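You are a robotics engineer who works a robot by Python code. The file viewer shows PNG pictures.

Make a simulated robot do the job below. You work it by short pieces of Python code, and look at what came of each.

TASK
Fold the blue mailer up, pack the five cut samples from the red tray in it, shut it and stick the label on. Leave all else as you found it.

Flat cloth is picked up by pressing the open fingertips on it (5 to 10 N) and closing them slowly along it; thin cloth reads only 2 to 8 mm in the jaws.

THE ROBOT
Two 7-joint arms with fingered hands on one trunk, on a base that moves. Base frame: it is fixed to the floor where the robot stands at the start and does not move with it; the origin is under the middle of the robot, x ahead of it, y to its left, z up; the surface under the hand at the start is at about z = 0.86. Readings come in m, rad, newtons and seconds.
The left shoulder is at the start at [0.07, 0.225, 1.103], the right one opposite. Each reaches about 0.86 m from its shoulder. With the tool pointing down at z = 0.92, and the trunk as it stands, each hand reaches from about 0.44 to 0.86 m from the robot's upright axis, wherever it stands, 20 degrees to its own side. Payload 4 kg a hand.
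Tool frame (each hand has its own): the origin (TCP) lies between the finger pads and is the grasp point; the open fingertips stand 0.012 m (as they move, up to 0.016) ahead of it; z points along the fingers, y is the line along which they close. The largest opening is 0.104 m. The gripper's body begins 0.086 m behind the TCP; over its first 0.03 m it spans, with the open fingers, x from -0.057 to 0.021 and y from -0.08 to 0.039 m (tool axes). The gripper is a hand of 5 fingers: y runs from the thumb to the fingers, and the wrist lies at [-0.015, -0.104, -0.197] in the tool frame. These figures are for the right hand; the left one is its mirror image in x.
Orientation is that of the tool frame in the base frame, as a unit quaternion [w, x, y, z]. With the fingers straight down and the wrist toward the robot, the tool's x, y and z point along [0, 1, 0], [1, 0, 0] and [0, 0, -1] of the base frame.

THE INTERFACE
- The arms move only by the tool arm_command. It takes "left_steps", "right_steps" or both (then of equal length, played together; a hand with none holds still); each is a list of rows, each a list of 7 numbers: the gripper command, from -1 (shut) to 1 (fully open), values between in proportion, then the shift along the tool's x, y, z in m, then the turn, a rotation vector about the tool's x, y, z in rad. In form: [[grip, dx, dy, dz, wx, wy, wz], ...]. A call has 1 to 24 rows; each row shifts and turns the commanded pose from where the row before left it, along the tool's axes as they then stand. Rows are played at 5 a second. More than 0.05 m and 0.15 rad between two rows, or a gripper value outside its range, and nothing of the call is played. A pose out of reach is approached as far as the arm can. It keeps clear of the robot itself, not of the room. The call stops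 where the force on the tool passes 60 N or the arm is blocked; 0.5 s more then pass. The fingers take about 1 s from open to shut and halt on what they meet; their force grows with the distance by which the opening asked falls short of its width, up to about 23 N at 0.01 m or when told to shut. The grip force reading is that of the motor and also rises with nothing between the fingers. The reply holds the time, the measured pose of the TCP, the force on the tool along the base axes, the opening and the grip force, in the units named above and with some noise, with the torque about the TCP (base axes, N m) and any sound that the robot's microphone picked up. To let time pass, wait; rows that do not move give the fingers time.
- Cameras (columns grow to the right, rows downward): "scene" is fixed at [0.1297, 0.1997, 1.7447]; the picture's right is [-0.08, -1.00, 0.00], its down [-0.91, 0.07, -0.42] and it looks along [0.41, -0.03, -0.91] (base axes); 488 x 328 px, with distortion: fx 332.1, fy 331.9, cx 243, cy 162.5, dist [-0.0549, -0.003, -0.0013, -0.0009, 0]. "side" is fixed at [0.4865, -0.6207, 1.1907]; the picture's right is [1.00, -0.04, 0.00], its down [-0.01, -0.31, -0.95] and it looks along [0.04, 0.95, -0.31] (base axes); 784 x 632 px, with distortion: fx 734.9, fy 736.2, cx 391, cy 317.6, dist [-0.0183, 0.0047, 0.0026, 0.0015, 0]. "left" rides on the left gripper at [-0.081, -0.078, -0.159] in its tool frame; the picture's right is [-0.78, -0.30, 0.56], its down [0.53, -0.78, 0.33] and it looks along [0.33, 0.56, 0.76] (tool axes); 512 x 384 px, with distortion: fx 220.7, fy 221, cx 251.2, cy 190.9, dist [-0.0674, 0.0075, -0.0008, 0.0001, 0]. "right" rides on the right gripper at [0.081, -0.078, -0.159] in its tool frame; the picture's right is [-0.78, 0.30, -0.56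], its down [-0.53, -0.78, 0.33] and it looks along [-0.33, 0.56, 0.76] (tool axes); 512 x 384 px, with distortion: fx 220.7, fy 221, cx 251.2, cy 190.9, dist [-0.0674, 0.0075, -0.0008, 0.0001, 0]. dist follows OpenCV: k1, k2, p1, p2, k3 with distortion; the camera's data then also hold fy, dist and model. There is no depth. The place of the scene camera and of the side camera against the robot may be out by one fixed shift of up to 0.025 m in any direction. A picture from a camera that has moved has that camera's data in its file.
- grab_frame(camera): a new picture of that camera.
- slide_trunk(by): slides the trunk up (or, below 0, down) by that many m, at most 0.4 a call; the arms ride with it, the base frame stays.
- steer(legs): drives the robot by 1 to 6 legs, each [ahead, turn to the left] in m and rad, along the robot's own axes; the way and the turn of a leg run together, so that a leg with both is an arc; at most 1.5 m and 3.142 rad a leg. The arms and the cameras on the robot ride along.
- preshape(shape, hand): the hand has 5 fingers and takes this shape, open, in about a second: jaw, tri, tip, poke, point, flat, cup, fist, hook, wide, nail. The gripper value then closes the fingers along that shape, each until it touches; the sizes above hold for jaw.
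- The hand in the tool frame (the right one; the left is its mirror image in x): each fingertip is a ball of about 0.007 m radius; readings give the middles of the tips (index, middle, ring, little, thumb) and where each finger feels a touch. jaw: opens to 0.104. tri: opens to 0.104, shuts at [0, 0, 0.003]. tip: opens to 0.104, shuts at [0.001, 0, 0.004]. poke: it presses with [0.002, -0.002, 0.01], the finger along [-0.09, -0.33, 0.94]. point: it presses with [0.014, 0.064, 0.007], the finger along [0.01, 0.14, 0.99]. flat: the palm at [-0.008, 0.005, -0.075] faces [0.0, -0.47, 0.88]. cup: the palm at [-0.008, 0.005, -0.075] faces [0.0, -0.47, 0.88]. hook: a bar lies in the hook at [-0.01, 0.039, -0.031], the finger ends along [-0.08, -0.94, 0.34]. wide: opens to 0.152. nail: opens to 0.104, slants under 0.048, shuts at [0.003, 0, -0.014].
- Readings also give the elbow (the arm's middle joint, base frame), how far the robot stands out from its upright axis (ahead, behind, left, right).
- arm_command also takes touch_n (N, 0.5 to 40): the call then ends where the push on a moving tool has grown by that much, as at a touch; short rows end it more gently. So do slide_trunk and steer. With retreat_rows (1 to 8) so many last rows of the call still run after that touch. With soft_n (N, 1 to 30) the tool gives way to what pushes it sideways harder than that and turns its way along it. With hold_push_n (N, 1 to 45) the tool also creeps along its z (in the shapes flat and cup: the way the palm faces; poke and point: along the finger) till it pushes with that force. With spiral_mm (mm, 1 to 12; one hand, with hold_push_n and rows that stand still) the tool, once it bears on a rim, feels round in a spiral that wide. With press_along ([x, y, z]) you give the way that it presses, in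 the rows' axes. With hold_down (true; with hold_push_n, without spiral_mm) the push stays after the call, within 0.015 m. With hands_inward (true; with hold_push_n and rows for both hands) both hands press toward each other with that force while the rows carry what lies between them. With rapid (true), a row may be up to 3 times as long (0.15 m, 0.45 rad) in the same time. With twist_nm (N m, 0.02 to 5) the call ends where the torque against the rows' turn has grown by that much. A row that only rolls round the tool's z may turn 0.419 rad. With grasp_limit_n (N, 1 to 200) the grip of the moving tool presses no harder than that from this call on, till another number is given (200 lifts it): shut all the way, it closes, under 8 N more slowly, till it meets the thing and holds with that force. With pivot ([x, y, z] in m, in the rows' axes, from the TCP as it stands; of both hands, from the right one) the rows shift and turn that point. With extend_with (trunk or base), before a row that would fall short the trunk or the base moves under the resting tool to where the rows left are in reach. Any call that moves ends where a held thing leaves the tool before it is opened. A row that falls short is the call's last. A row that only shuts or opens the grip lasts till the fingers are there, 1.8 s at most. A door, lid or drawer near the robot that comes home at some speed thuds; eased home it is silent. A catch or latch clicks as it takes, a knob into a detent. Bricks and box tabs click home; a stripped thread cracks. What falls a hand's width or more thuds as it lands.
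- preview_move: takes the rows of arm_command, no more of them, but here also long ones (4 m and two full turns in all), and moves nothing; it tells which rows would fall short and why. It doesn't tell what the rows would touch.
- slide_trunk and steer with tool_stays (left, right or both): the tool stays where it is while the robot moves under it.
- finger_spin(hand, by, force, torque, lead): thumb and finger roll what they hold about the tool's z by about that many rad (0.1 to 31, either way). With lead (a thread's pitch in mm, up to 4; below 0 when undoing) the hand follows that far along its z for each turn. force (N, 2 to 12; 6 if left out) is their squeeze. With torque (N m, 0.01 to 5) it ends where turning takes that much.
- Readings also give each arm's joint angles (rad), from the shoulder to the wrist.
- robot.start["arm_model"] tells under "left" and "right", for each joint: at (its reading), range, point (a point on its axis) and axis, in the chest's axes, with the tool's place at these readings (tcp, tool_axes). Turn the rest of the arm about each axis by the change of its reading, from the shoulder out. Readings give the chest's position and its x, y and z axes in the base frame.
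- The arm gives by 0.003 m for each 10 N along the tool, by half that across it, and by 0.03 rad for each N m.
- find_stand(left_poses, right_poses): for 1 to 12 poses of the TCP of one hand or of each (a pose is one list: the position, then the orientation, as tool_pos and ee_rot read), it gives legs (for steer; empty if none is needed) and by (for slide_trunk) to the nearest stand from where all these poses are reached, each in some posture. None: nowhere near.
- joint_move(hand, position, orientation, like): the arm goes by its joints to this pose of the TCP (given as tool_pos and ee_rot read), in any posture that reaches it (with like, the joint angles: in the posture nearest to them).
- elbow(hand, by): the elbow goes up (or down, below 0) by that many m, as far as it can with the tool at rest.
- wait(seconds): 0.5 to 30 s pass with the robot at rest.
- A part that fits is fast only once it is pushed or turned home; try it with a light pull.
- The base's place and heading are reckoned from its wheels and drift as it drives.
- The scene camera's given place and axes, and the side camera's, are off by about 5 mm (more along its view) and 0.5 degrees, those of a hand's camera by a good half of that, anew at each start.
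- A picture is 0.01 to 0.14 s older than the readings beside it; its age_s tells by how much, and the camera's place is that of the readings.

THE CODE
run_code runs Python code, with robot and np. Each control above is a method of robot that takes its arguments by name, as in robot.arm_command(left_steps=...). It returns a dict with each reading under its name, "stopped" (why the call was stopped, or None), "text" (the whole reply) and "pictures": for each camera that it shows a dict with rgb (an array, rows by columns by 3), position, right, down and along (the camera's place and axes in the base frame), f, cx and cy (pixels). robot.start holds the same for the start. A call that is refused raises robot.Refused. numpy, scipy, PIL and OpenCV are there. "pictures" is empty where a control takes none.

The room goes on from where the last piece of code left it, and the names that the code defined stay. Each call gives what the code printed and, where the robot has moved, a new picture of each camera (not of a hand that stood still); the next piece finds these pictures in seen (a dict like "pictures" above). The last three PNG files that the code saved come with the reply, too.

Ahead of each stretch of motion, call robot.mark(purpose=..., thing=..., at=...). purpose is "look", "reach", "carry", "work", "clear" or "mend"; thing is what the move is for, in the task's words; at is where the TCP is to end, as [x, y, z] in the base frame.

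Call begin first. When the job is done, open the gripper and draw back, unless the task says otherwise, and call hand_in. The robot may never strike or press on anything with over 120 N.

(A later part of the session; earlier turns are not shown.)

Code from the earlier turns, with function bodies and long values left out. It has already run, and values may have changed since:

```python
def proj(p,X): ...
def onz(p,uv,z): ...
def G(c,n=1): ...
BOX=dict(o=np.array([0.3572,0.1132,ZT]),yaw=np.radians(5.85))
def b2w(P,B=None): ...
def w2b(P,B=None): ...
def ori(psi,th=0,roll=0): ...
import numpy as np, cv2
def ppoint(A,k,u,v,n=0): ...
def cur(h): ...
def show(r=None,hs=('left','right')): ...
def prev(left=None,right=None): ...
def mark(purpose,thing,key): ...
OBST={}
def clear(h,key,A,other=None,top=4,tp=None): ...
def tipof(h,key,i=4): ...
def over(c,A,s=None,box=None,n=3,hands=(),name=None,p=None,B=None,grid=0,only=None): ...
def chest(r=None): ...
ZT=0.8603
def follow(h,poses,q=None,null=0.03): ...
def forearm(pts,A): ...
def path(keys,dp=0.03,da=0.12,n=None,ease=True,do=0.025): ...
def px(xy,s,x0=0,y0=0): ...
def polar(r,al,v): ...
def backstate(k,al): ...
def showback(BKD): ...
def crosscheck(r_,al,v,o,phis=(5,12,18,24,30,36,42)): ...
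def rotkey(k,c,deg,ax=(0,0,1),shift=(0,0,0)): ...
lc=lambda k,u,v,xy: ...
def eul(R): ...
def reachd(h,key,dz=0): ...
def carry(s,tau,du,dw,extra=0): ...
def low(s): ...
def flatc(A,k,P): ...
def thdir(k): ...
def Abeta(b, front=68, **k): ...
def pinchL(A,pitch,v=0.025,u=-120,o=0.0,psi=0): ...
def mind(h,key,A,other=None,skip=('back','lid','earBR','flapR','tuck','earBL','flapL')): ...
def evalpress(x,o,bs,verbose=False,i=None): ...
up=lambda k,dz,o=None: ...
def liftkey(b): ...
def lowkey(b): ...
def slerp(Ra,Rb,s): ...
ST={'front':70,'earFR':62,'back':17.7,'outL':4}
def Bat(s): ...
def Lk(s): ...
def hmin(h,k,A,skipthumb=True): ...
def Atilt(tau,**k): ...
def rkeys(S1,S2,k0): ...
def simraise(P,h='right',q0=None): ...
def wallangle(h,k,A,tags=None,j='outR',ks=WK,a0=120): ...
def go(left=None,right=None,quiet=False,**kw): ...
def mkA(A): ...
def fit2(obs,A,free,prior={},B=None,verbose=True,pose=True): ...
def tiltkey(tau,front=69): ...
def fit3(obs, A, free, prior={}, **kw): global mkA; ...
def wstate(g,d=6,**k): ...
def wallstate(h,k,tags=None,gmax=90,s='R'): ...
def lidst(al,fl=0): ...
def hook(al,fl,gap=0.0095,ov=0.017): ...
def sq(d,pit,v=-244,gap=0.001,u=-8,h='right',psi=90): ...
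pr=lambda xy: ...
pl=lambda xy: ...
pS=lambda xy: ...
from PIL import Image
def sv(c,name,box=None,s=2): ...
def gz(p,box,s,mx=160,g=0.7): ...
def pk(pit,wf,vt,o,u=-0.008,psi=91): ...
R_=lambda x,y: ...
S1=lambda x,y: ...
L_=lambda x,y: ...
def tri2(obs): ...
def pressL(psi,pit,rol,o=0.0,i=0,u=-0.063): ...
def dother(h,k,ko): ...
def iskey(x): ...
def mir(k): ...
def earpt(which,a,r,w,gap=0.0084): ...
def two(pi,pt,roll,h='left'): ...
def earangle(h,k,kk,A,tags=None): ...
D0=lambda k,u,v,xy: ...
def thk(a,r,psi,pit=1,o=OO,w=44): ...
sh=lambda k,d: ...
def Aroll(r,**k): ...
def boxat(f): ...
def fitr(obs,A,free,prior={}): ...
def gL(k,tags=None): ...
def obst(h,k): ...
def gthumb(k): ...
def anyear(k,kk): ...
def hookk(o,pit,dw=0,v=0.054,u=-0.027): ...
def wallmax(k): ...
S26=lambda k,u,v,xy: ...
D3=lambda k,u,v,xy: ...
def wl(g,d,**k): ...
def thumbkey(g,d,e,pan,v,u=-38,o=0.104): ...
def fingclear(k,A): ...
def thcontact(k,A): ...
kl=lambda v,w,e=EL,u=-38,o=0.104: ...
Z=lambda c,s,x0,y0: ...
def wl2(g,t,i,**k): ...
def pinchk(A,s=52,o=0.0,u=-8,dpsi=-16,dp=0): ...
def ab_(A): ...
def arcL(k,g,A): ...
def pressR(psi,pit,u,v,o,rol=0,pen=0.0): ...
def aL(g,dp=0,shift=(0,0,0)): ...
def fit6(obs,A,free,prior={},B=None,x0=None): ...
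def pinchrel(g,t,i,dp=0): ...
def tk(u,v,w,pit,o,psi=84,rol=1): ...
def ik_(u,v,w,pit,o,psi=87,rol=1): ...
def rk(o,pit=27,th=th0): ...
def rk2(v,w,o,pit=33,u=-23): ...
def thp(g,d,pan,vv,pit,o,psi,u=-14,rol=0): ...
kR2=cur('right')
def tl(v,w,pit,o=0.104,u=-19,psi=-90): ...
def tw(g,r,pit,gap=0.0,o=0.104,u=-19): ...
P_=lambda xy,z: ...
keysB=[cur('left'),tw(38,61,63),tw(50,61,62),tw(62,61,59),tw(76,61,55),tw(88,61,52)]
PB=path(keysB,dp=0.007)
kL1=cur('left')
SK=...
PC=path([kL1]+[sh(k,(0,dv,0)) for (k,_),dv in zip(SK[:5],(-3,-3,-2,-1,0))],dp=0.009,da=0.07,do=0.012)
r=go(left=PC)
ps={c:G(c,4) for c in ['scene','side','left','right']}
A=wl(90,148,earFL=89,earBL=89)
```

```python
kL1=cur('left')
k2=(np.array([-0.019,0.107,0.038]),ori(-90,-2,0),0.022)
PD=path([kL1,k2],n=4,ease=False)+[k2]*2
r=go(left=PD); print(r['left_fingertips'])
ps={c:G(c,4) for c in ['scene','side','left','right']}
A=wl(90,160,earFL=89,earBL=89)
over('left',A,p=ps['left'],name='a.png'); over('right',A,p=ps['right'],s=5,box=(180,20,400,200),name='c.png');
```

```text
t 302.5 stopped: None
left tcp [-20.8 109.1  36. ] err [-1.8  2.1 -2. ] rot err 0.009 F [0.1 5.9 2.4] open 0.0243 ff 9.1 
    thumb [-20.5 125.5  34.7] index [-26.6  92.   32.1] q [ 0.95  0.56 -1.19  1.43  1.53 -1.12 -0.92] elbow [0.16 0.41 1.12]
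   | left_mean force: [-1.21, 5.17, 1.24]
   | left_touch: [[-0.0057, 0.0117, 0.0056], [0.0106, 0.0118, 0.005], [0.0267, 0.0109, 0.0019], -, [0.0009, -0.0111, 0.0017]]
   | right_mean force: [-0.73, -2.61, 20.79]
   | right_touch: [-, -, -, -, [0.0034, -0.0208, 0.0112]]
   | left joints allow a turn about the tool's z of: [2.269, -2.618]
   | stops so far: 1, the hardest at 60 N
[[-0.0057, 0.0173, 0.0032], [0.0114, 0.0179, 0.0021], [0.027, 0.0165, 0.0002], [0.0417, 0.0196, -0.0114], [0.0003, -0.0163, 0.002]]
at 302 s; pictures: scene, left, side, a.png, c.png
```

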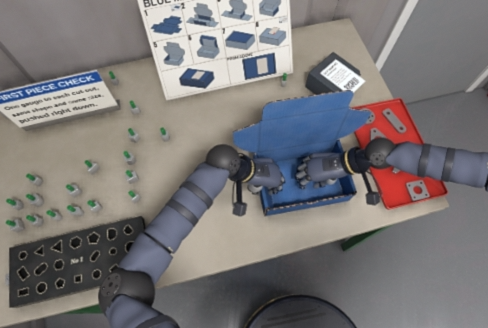

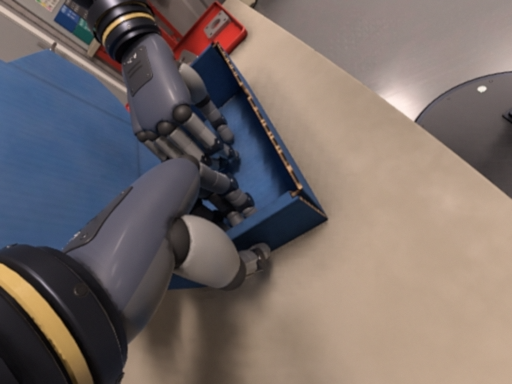

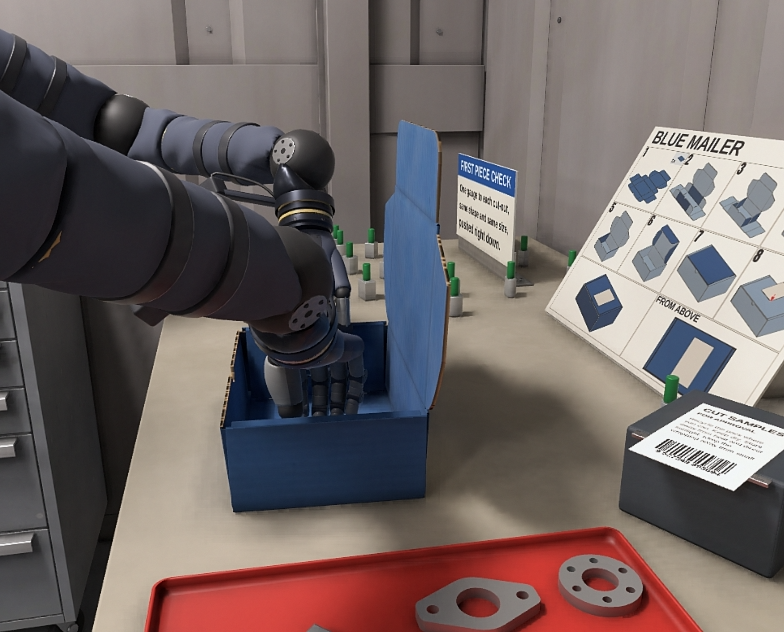

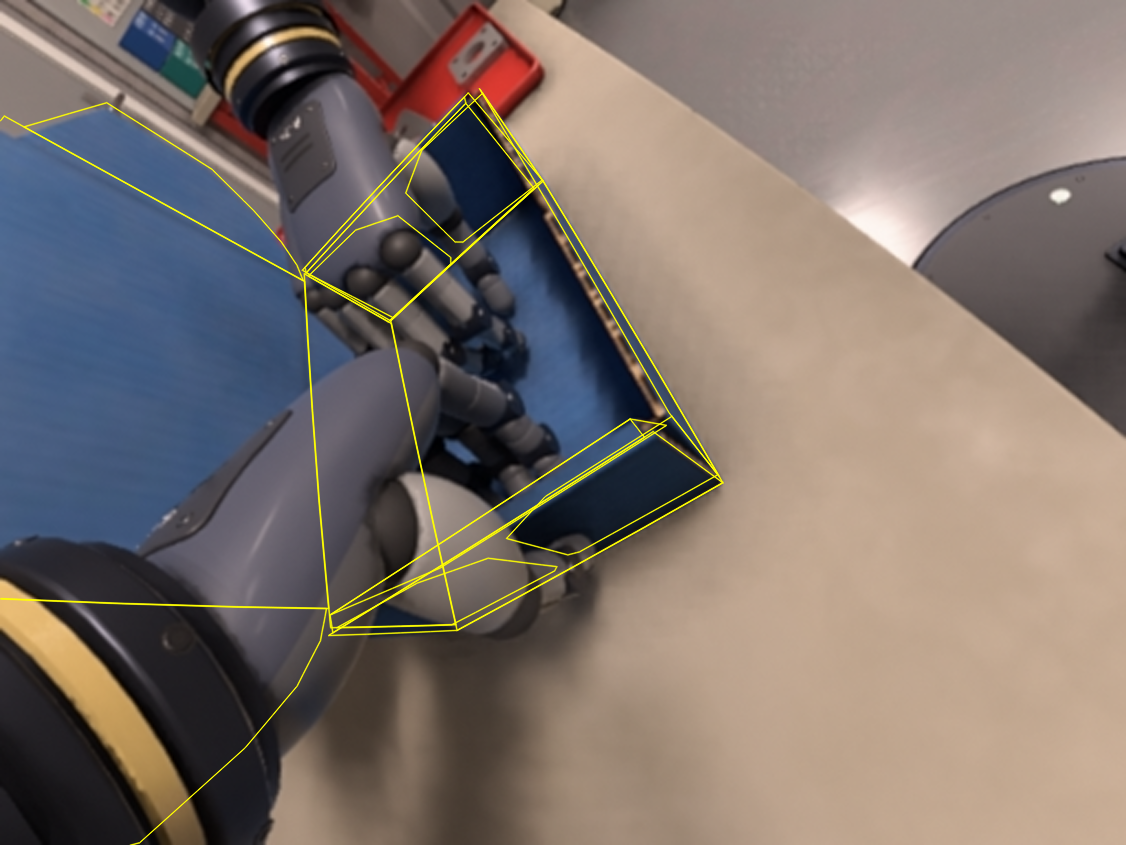

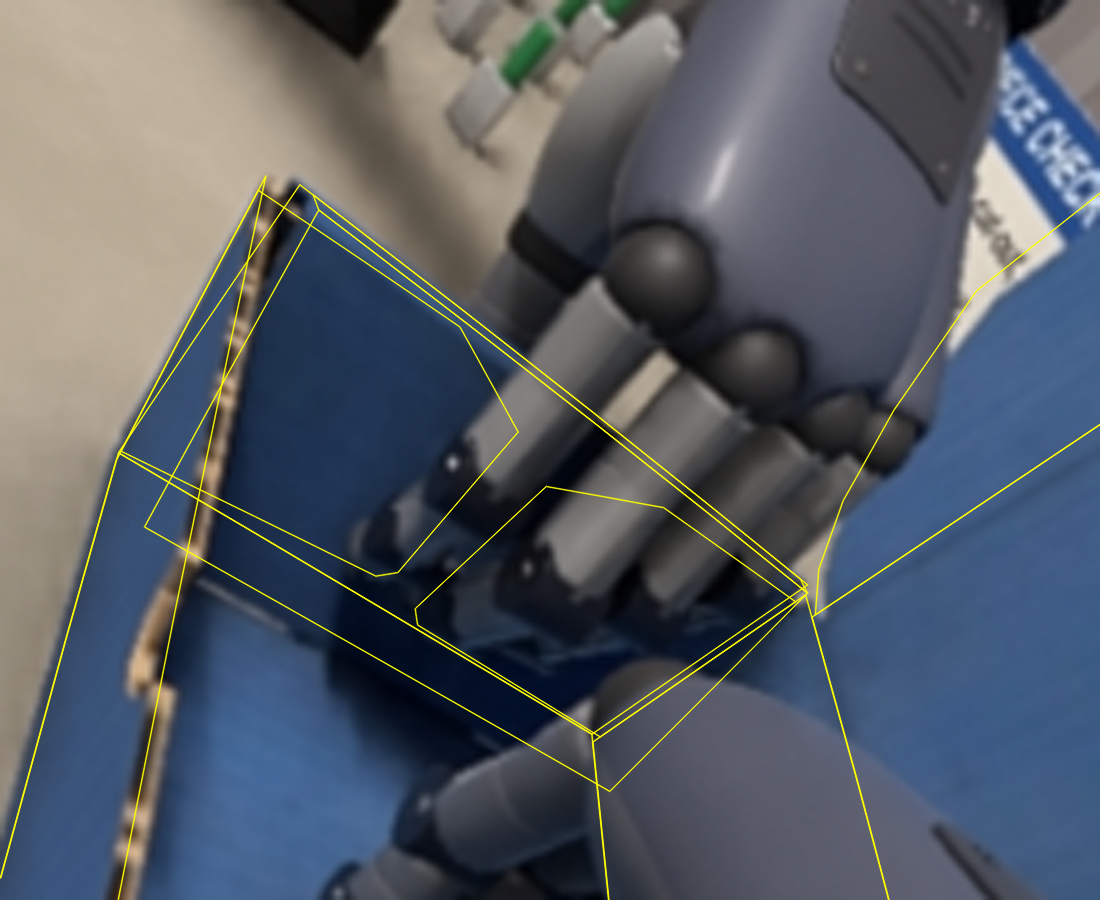

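```python
kL1=cur('left')
klow=(np.array([-0.016,0.1095,0.0225]),ori(-90,-9,0),0.022); kshut=(np.array([-0.016,0.1145,0.021]),ori(-90,-9,0),0.0)
for k,d in [(klow,167),(kshut,180)]:
    print([np.round(tipof('left',k,i)*1e3) for i in (0,1,2,4)],clear('left',k,wl(90,d),top=12),'| %.0f'%(dother('left',k,kR2)[0]*1e3))
prev(left=path([kL1,klow,kshut],n=8))
```

```text
[array([-22.,  92.,  16.]), array([-5., 92., 16.]), array([11., 91., 20.]), array([-16., 128.,  23.])] inL/middle3 -4 outL/thumb3 1 base/middle3 3 earFL/thumb3 3 table/middle3 6 outL/thumb1 6 topL/thumb1 7 inL/index2 9 earFL/thumb2 9 base/middle2 14 earBL/thumb3 16 earBL/thumb2 20 | 30
[array([-22., 108.,  16.]), array([ -5., 108.,  16.]), array([ 11., 107.,  20.]), array([-16., 122.,  19.])] inL/middle3 -6 outL/thumb3 -5 earFL/thumb3 -3 earBL/ring3 1 inL/index2 2 outL/thumb2 3 base/middle3 3 earFL/thumb2 4 topL/thumb1 4 table/middle3 6 earBL/ring2 14 base/middle2 14 | 44
every row is in reach
left fingertips at the last pose, as now bent (base frame): [[0.404, 0.12, 0.875], [0.421, 0.12, 0.876], [0.437, 0.123, 0.878], [0.452, 0.12, 0.89], [0.407, 0.153, 0.882]]
at 302 s; pictures: scene, side
```

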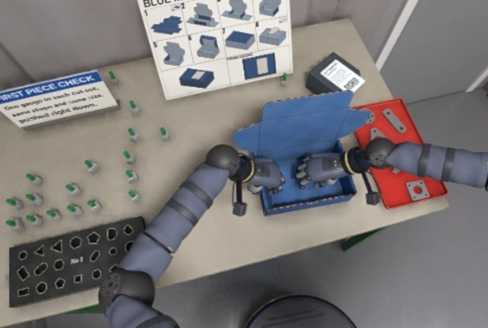

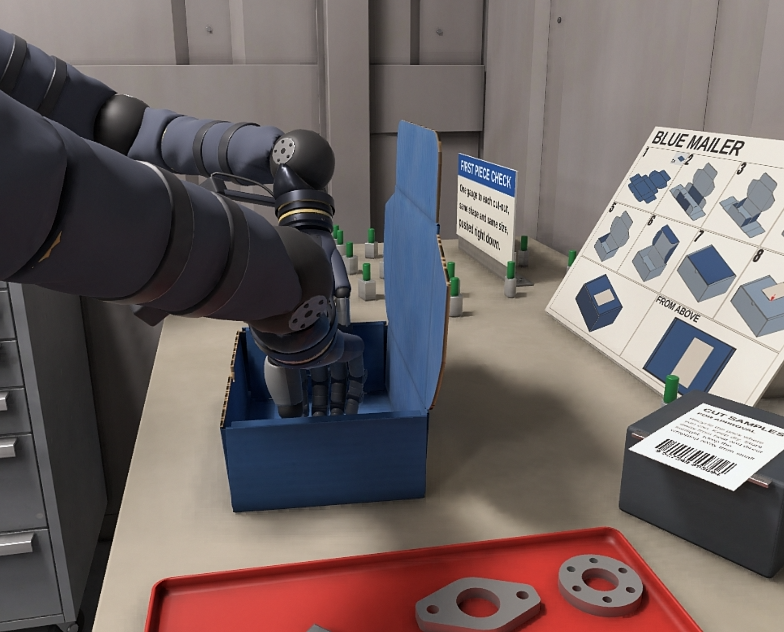

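```python
klow=(np.array([-0.016,0.1065,0.0235]),ori(-90,-9,0),0.028); kshut=(np.array([-0.016,0.1145,0.0215]),ori(-90,-9,0),0.0)
mark('work','blue mailer: left inner wall',kshut)
P1=path([(kL1[0],kL1[1],0.028),klow],n=5)
r=go(left=P1)
if not r['stopped']:
    P2=[(k[0],k[1],0.0) for k in path([klow,kshut],n=3,ease=False)]; P2+=[P2[-1]]*3
    r=go(left=P2); print(r['left_fingertips'])
show(r,['right'])
ps={c:G(c,4) for c in ['scene','side','left','right']}
A=wl(90,180,earFL=89,earBL=89)
over('left',A,p=ps['left'],name='a.png'); Image.fromarray(gz(ps['right'],(180,20,400,200),5,200,0.6)).save('b.png'); over('right',A,p=ps['right'],s=5,box=(180,20,400,200),name='c.png');
```

```text
t 304.0 stopped: None
left tcp [-18.2 105.8  24.9] err [-2.2 -0.7  1.4] rot err 0.009 F [-1.4  0.3  4.4] open 0.0265 ff 1.5 
    thumb [-18.  126.2  25. ] index [-24.8  87.1  17.9] q [ 0.99  0.5  -1.25  1.4   1.42 -1.15 -0.83] elbow [0.18 0.39 1.12]
   | left_touch: [[-0.0057, 0.0149, 0.0061], [0.0109, 0.0152, 0.0071], [0.0272, 0.0144, 0.0029], -, [0.0009, -0.0138, 0.0017]]
   | right_touch: [-, -, -, -, [0.0033, -0.0202, 0.0112]]
   | left joints allow a turn about the tool's z of: [2.094, -2.443]
   | stops so far: 1, the hardest at 60 N
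t 305.7 stopped: None
left tcp [-17.6 116.4  21.9] err [-1.6  1.9  0.4] rot err 0.011 F [0.6 3.6 3.7] open 0.0156 ff 22.9 
    thumb [-18.2 124.6  24. ] index [-24.1 105.5  18.2] q [ 0.98  0.52 -1.24  1.4   1.43 -1.15 -0.85] elbow [0.17 0.4  1.12]
   | left_mean force: [-0.74, 3.1, 3.57]
   | left_touch: [[-0.0058, 0.0069, 0.0024], [0.0104, 0.0077, 0.0027], [0.028, 0.0066, 0.0002], -, [-0.0002, -0.0026, -0.0011]]
   | right_mean force: [-0.29, -2.15, 21.76]
   | right_touch: [-, -, -, -, [0.0044, -0.0209, 0.0121]]
   | left joints allow a turn about the tool's z of: [2.094, -2.443]
   | heard: click, click
   | stops so far: 1, the hardest at 60 N
[[-0.0065, 0.0114, 0.0018], [0.0101, 0.0123, 0.002], [0.0283, 0.0119, -0.0002], [0.0415, 0.0145, -0.012], [-0.0006, -0.0084, -0.0007]]
t 305.7 stopped: None
right tcp [-17.9 -21.6  17.2] err [ 3.4 -0.6 11.3] rot err 0.010 F [-0.4 -2.4 21.2] open 0.0198 ff 0.0 
    thumb [-22.1 -38.4  12.2] index [-20.   -3.6  15.6] q [ 1.23  0.61 -1.78  1.48  1.92 -0.49 -0.84] elbow [ 0.27 -0.36  1.19]
   | left_mean force: [-0.74, 3.1, 3.57]
   | left_touch: [[-0.0058, 0.0069, 0.0024], [0.0104, 0.0077, 0.0027], [0.028, 0.0066, 0.0002], -, [-0.0002, -0.0026, -0.0011]]
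   | right_mean force: [-0.29, -2.15, 21.76]
   | right_touch: [-, -, -, -, [0.0044, -0.0209, 0.0121]]
   | left joints allow a turn about the tool's z of: [2.094, -2.443]
   | heard: click, click
   | stops so far: 1, the hardest at 60 N
at 306 s; pictures: scene, left, side, a.png, b.png, c.png
```

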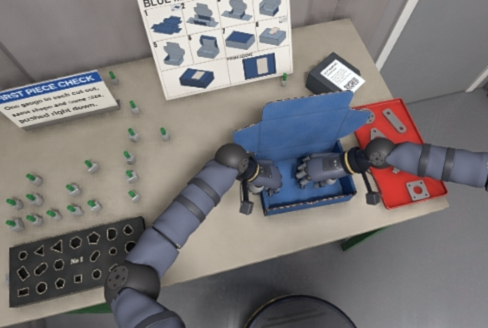

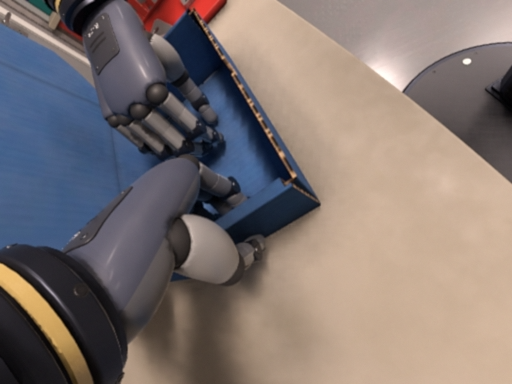

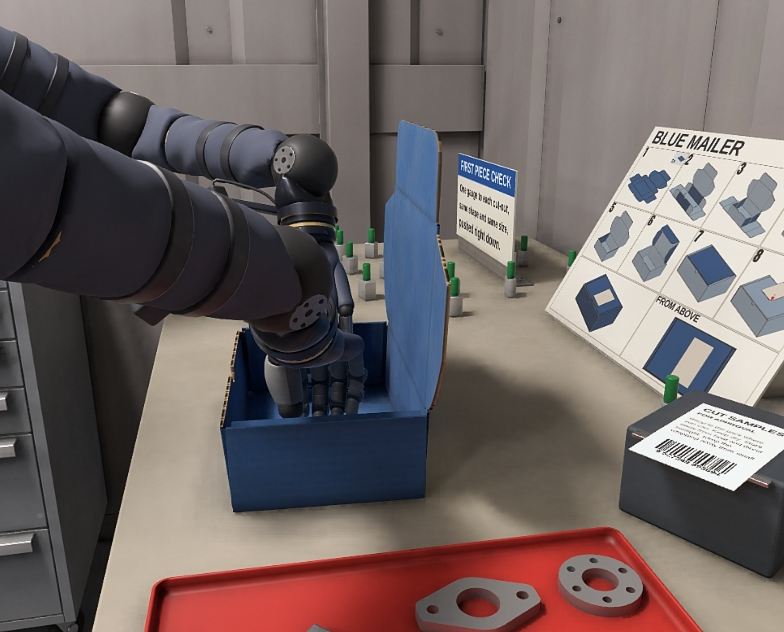

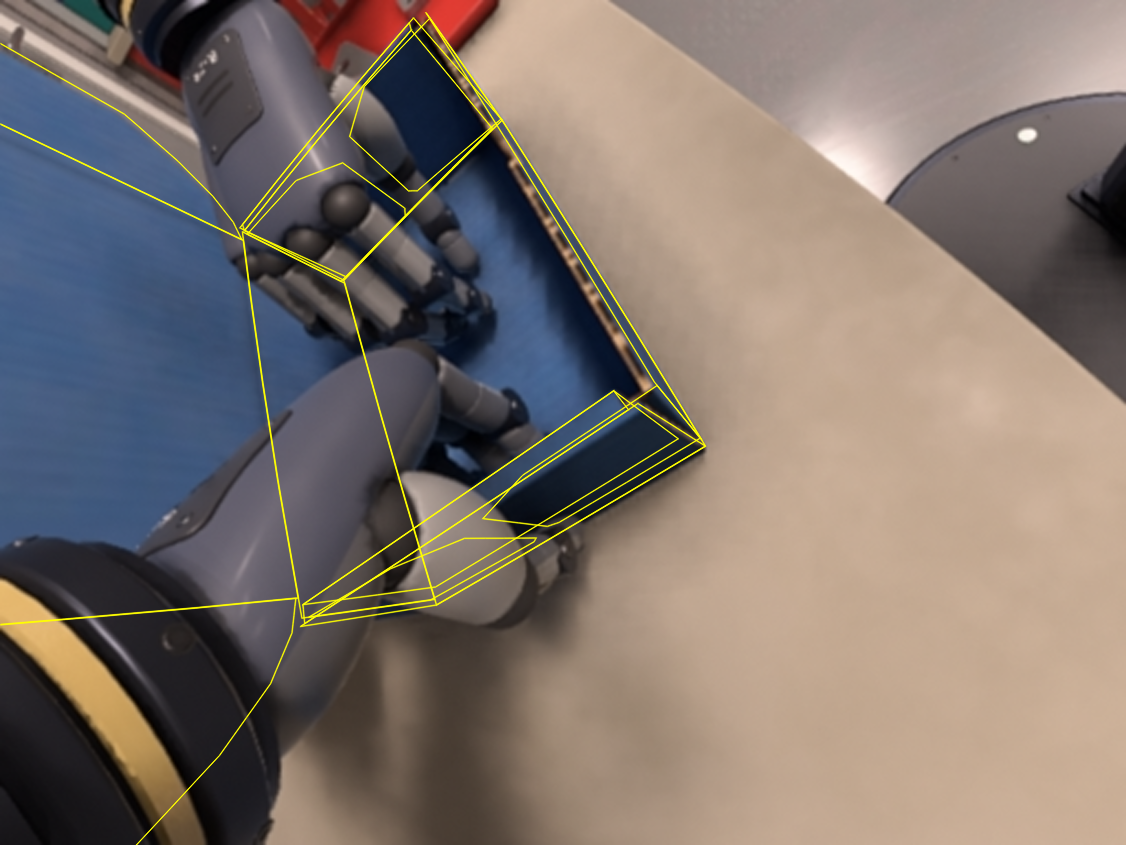

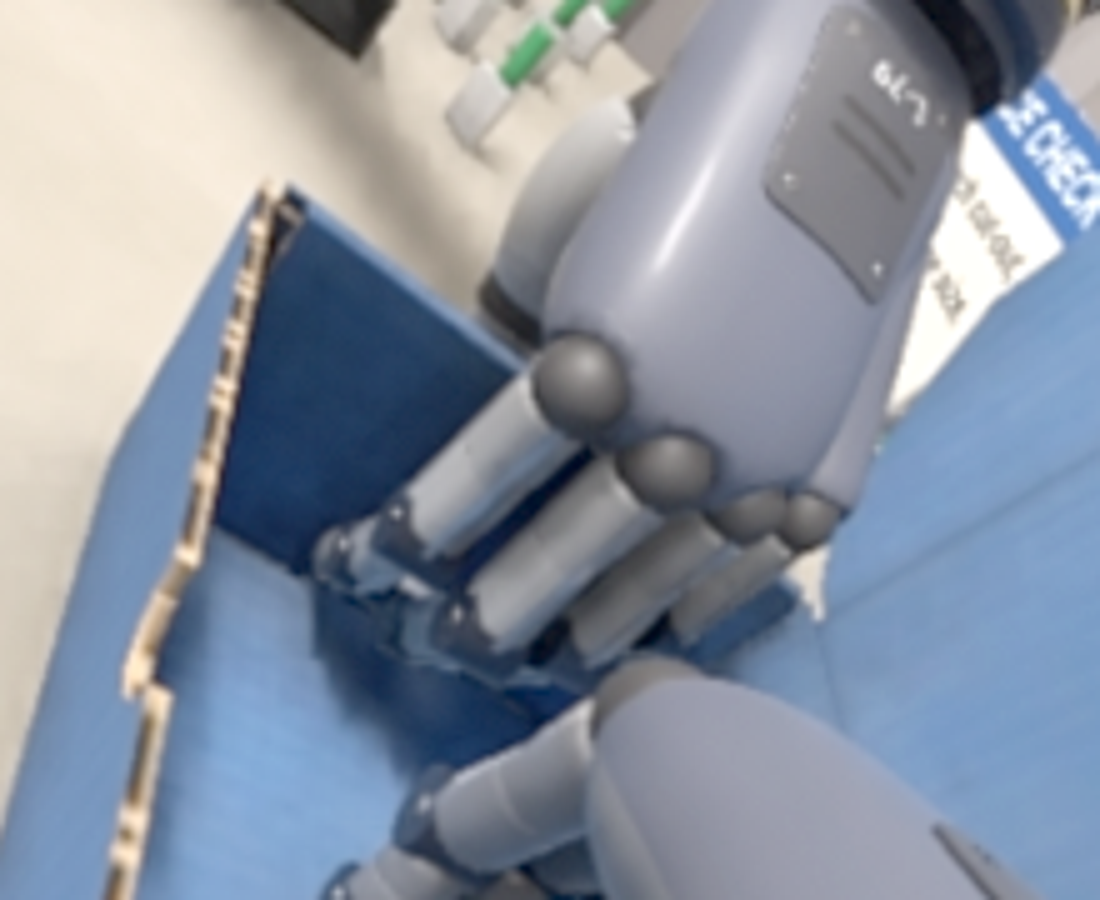

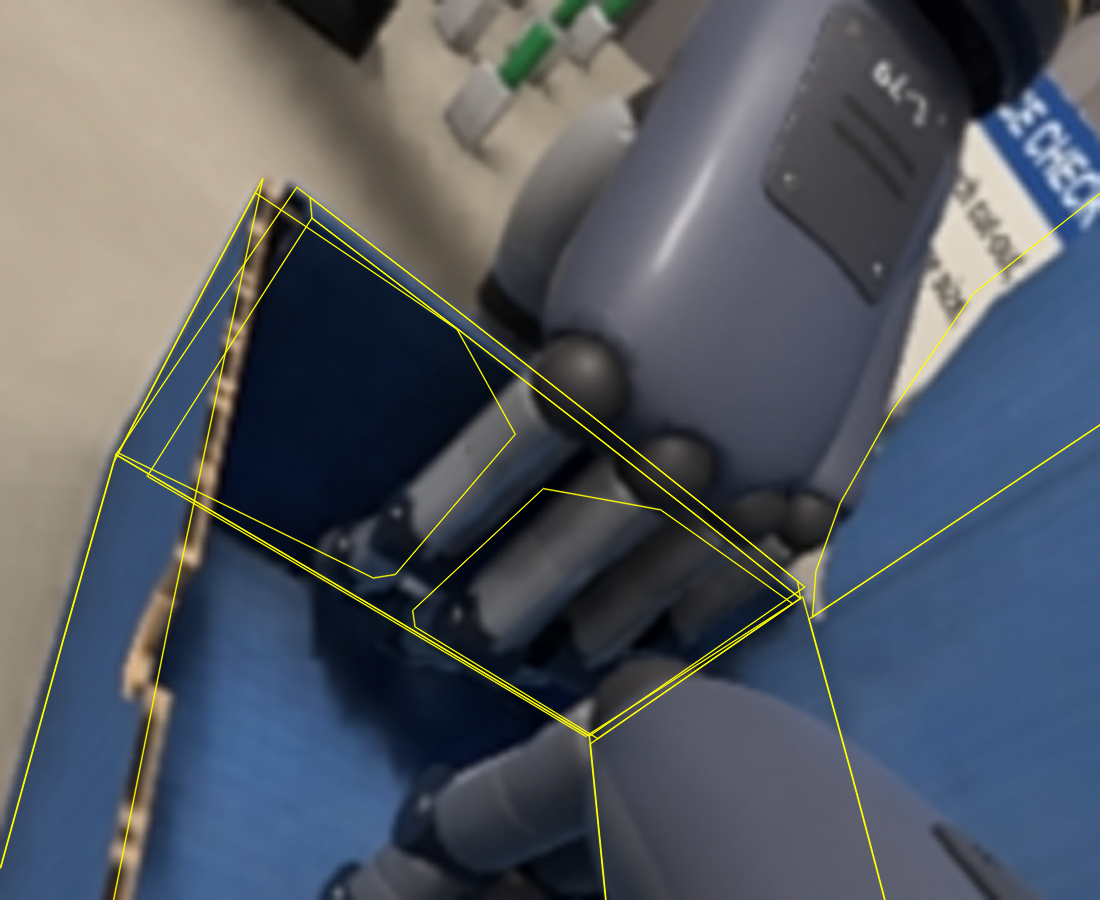

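```python
ps={c:G(c,8) for c in ['scene','side']}
sv('side','a.png',(400,510,700,632),4); sv('scene','b.png',(335,85,465,225),8)
```

```text
at 306 s; pictures: a.png, b.png
```

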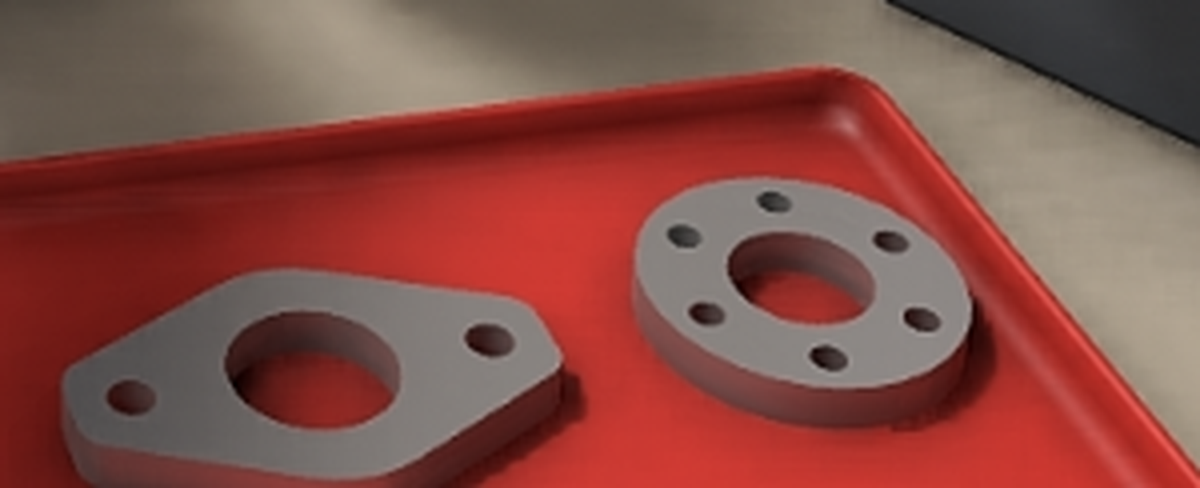

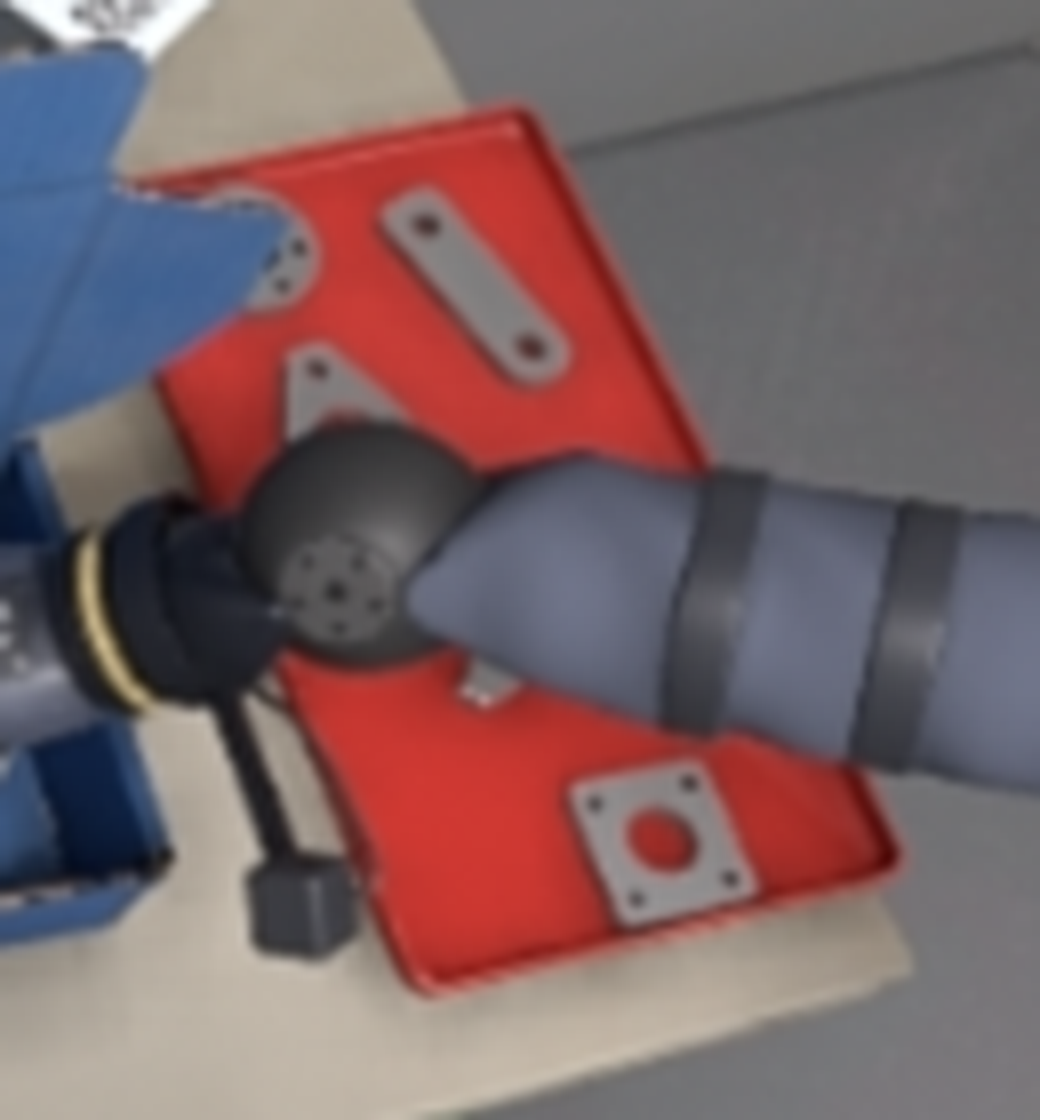

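```python
sdp=lambda xy:px(xy,4,400,510); scp=lambda xy:px(xy,8,335,85)
def thick(p,top,bot,z0):
    best=None
    for t in np.arange(0.004,0.015,0.00025):
        P=onz(p,np.array([top]),z0+t)[0]; P[2]=z0; e=np.linalg.norm(proj(p,P)[0]-bot)
        if best is None or e<best[0]: best=(e,t)
    return best
Z0=ZT+0.002
print('ring t',thick(ps['side'],sdp((845,388)),sdp((841,426)),Z0),'oval t',thick(ps['side'],sdp((562,365)),sdp((560,408)),Z0),thick(ps['side'],sdp((313,311)),sdp((312,353)),Z0))
ZS=Z0+0.008
W_=lambda c,f,pts,z:np.round(onz(ps[c],np.array([f(p) for p in pts]),z),4)
rh=W_('side',sdp,[(773,201),(890,241),(922,319),(828,357),(707,313),(684,236)],ZS); print('ring holes centre',rh.mean(0),np.linalg.norm(rh-rh.mean(0),axis=1))
ro=W_('side',sdp,[(634,262),(972,310),(765,178),(845,388)],ZS); print('ring R',np.linalg.norm(ro-rh.mean(0),axis=1))
ov=W_('side',sdp,[(131,397),(490,340),(313,370),(285,268),(355,479),(63,385),(562,358)],ZS); print('oval',ov)
print('oval scene hole',W_('scene',scp,[(318,369)],ZS),'ring scene',W_('scene',scp,[(299,246),(281,285)],ZS))
print('link',W_('scene',scp,[(427,223),(531,347),(380,213),(432,186),(560,375)],ZS))
print('square',W_('scene',scp,[(595,803),(689,782),(730,879),(636,899),(661,840),(570,785),(702,757),(761,897),(622,925)],ZS))
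print('tray corners',W_('scene',scp,[(527,103),(905,868),(422,999),(130,182)],ZT+0.013), W_('side',sdp,[(858,66)],ZT+0.013))
print('table corner',W_('scene',scp,[(915,972),(410,0)],ZT))
f=OBST['tray']; print({n:np.round(c.cell_contents,3) for n,c in zip(f.__code__.co_freevars,f.__closure__)})
print(BOX, chest())
```

```text
ring t (np.float64(0.16321637807314862), np.float64(0.007250000000000003)) oval t (np.float64(0.3724886991301562), np.float64(0.008250000000000004)) (np.float64(0.2499765989929081), np.float64(0.008250000000000004))
ring holes centre [ 0.633  -0.2051  0.8703] [0.0202 0.0201 0.0202 0.0201 0.0201 0.02  ]
ring R [0.0274 0.0275 0.0268 0.0274]
oval [[ 0.5181 -0.2295  0.8703]
 [ 0.5777 -0.2186  0.8703]
 [ 0.5479 -0.2245  0.8703]
 [ 0.5471 -0.1991  0.8703]
 [ 0.5505 -0.2491  0.8703]
 [ 0.5076 -0.2262  0.8703]
 [ 0.5884 -0.2234  0.8703]]
oval scene hole [[ 0.5774 -0.2237  0.8703]] ring scene [[ 0.6313 -0.2298  0.8703]
 [ 0.6146 -0.2185  0.8703]]
link [[ 0.6376 -0.2828  0.8703]
 [ 0.5801 -0.3084  0.8703]
 [ 0.6435 -0.2654  0.8703]
 [ 0.6541 -0.2894  0.8703]
 [ 0.5673 -0.3162  0.8703]]
square [[ 0.3978 -0.2802  0.8703]
 [ 0.4024 -0.3165  0.8703]
 [ 0.3658 -0.3205  0.8703]
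 [ 0.3618 -0.2848  0.8703]
 [ 0.3821 -0.3     0.8703]
 [ 0.4052 -0.2731  0.8703]
 [ 0.4113 -0.3241  0.8703]
 [ 0.3584 -0.3297  0.8703]
 [ 0.353  -0.2771  0.8703]]
tray corners [[ 0.6876 -0.3367  0.8733]
 [ 0.363  -0.3831  0.8733]
 [ 0.333  -0.1988  0.8733]
 [ 0.6633 -0.1691  0.8733]] [[ 0.661  -0.15    0.8733]]
table corner [[ 0.3291 -0.3831  0.8603]
 [ 0.7496 -0.3104  0.8603]]
{'R': array([[ 0.986, -0.165,  0.   ],
       [ 0.165,  0.986,  0.   ],
       [ 0.   ,  0.   ,  1.   ]]), 'c': array([ 0.499, -0.242,  0.866]), 'half': array([0.166, 0.098, 0.008])}
{'o': array([0.4371, 0.0241, 0.8603]), 'yaw': np.float64(0.09793902349380194)} (array([-0.111 , -0.0045,  1.2841]), array([[ 0.9951, -0.0988,  0.    ],
       [ 0.0988,  0.9951,  0.    ],
       [ 0.    ,  0.    ,  1.    ]]))
at 306 s; pictures: none, as the robot has not moved
```

```python
ST.update(outL=89,topL=90,inL=91,earFL=90,earBL=90,front=86,back=89.5,lid=-2.5)
def Wk(x,y,z,psi,pit=0,rol=0,o=0.07):
    "key from world position and world heading"
    return (w2b([x,y,z]),ori(psi-np.degrees(BOX['yaw']),pit,rol),o)
def Bk(u,v,w,psi,pit=0,rol=0,o=0.07): return (np.array([u,v,w])/1e3,ori(psi,pit,rol),o)
kL1=cur('left'); kR1=cur('right')
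PL=[(kL1[0],kL1[1],0.03),(kL1[0]+[0,-0.001,0.001],kL1[1],0.045)]
PL+=path([PL[-1],Bk(-17,113,60,-90,-6,0,0.045),Bk(-19,118,105,-85,0,0,0.045),Bk(-30,160,150,-65,10,0,0.045),Bk(-35,195,175,-50,15,0,0.045)],dp=0.03)
hov=Wk(0.535,-0.235,ZT+0.105,97,0,0,0.02)
PR=[kR1,sh(kR1,(0,0,4))]; PR+=path([PR[-1],Bk(-21,-24,60,80,6,0,0.02),Bk(-20,-50,108,83,4,0,0.02),Bk(-12,-140,122,87,2,0,0.02),Bk(10,-225,118,90,0,0,0.02),hov],dp=0.035)
n=max(len(PL),len(PR)); PL+=[PL[-1]]*(n-len(PL)); PR+=[PR[-1]]*(n-len(PR))
for i,(a,b) in enumerate(zip(PL,PR)): print(i,'L',np.round(a[0]*1e3),clear('left',a,ST,top=2),'| R',np.round(b[0]*1e3),clear('right',b,ST,top=3),'| %.0f'%(dother('left',a,b)[0]*1e3))
prev(left=PL,right=PR)
F=follow('right',PR); print([np.round(F[i][0],2) for i in (5,-1)],min(forearm(f[2],ST) for f in F))
```

```text
0 L [-16. 114.  21.] base/middle3 1 table/middle3 4 | R [-21. -21.   6.] table/thumb3 -9 base/thumb3 -8 base/middle2 7 | 32
1 L [-16. 114.  22.] base/middle3 1 table/middle3 4 | R [-21. -21.  10.] table/thumb3 -5 base/thumb3 -5 base/middle2 11 | 26
2 L [-16. 113.  36.] base/middle3 15 outL/thumb3 16 | R [-21. -21.  27.] base/thumb3 9 table/thumb3 12 base/middle2 27 | 26
3 L [-17. 113.  64.] outL/thumb3 15 topL/thumb3 18 | R [-21. -24.  60.] lid/little1 41 base/thumb3 42 lid/little3 44 | 28
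4 L [-18. 116.  92.] inL/middle3 20 topL/middle3 20 | R [-21. -35.  91.] lid/little1 43 lid/little3 45 inR/thumb2 46 | 43
5 L [-20. 122. 115.] topL/middle3 31 inL/middle3 32 | R [-20. -59. 111.] inR/thumb3 38 topR/thumb3 38 lid/little1 44 | 76
6 L [-24. 133. 129.] topL/middle3 41 inL/middle3 42 | R [-17. -91. 118.] topR/thumb3 28 inR/thumb3 30 outR/thumb3 30 | 123
7 L [-27. 146. 139.] flapL/little1 47 flapL/little3 49 | R [ -14. -124.  122.] topR/middle3 32 inR/middle3 33 outR/middle3 34 | 173
8 L [-30. 160. 150.] flapL/little1 50 flapL/little3 51 | R [  -9. -157.  122.] flapR/little1 35 topR/index3 37 outR/index3 37 | 224
9 L [-32. 173. 161.] flapL/little2 53 flapL/little3 54 | R [  -3. -189.  121.] flapR/little1 29 flapR/little3 32 lid/little1 55 | 273
10 L [-34. 188. 170.] flapL/little2 60 flapL/little3 60 | R [   8. -221.  118.] flapR/little1 24 flapR/little3 29 lid/little1 76 | 321
11 L [-35. 195. 175.] flapL/little2 65 flapL/little3 66 | R [  29. -245.  114.] flapR/little1 32 flapR/little3 39 tray/middle3 87 | 358
12 L [-35. 195. 175.] flapL/little2 65 flapL/little3 66 | R [  57. -262.  108.] flapR/middle1 41 flapR/ring3 55 tray/middle3 81 | 379
13 L [-35. 195. 175.] flapL/little2 65 flapL/little3 66 | R [  72. -267.  105.] flapR/middle1 45 flapR/middle3 62 tray/middle3 78 | 389
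every row is in reach
left fingertips at the last pose, as now bent (base frame): [[0.385, 0.202, 1.036], [0.397, 0.213, 1.037], [0.41, 0.226, 1.039], [0.419, 0.237, 1.051], [0.376, 0.22, 1.033]]
right fingertips at the last pose, as now bent (base frame): [[0.526, -0.22, 0.96], [0.543, -0.218, 0.96], [0.559, -0.215, 0.964], [0.574, -0.211, 0.976], [0.537, -0.254, 0.961]]
[array([ 1.35,  0.72, -1.63,  1.59,  1.9 , -0.81, -0.81]), array([ 1.29,  0.67, -1.39,  0.8 ,  2.06, -1.39, -1.59])] (np.float64(0.07304117724627357), 'flapR')
at 306 s; pictures: scene, side
```

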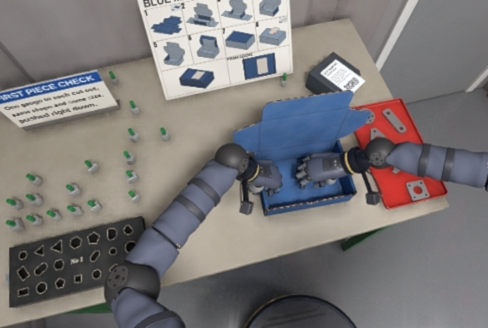

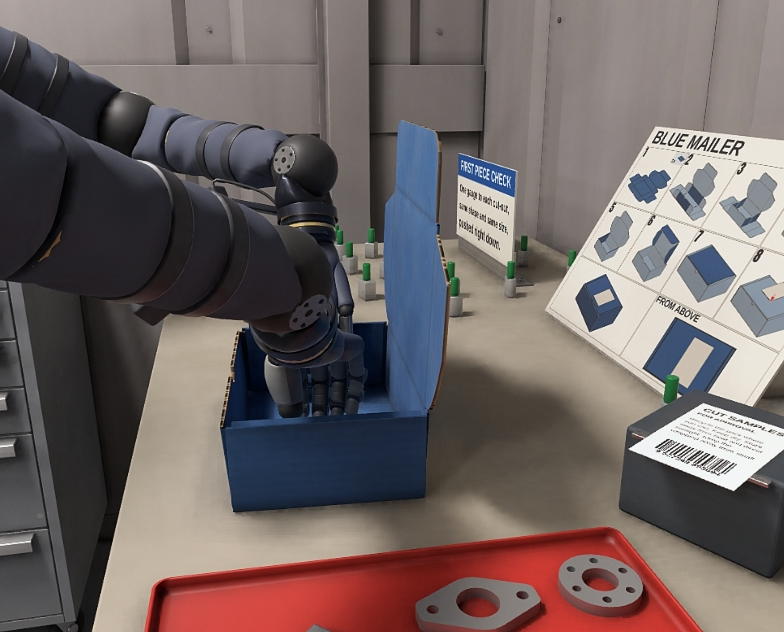

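```python
mark('clear','blue mailer',PL[-1])
r=go(left=PL[:5],right=PR[:5],quiet=True) if False else None
PRo=[(k[0],k[1],0.02 if i<6 else min(0.075,0.02+0.014*(i-5))) for i,k in enumerate(PR)]
robot.mark(purpose='reach',thing='cut sample: oval flange',at=[float(x) for x in b2w(PRo[-1][0])])
r=go(left=PL,right=PRo)
ps={c:G(c,4) for c in ['scene','side','left','right']}
over('left',ST,p=ps['left'],name='a.png'); over('scene',ST,p=ps['scene'],s=4,box=(190,50,470,250),name='b.png'); sv('right','c.png',None,2.2)
```

```text
t 311.7 stopped: None
left tcp [-35.9 195.7 173.4] err [-0.9  0.7 -1.6] rot err 0.010 F [-0.2 -0.5 -1.1] open 0.0447 ff 0.1 
    thumb [-53.5 216.5 162.9] index [-21.4 169.5 176.7] q [ 0.81  1.09 -0.94  2.04  1.31 -0.75 -0.08] elbow [0.04 0.52 1.18]
right tcp [  72.1 -269.8  104. ] err [ 0.1 -2.4 -1. ] rot err 0.005 F [ 0.5  0.2 -0.2] open 0.0789 ff 0.1 
    thumb [  73.8 -315.8   99.7] index [  64.6 -226.4   99.6] q [ 1.36  0.69 -1.58  0.83  2.21 -1.33 -1.6 ] elbow [ 0.26 -0.39  1.23]
   | left joints allow a turn about the tool's z of: [3.142, -2.618]
   | right joints allow a turn about the tool's z of: [1.047, -0.349]
   | stops so far: 1, the hardest at 60 N
at 312 s; pictures: scene, right, left, side, a.png, b.png, c.png
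```

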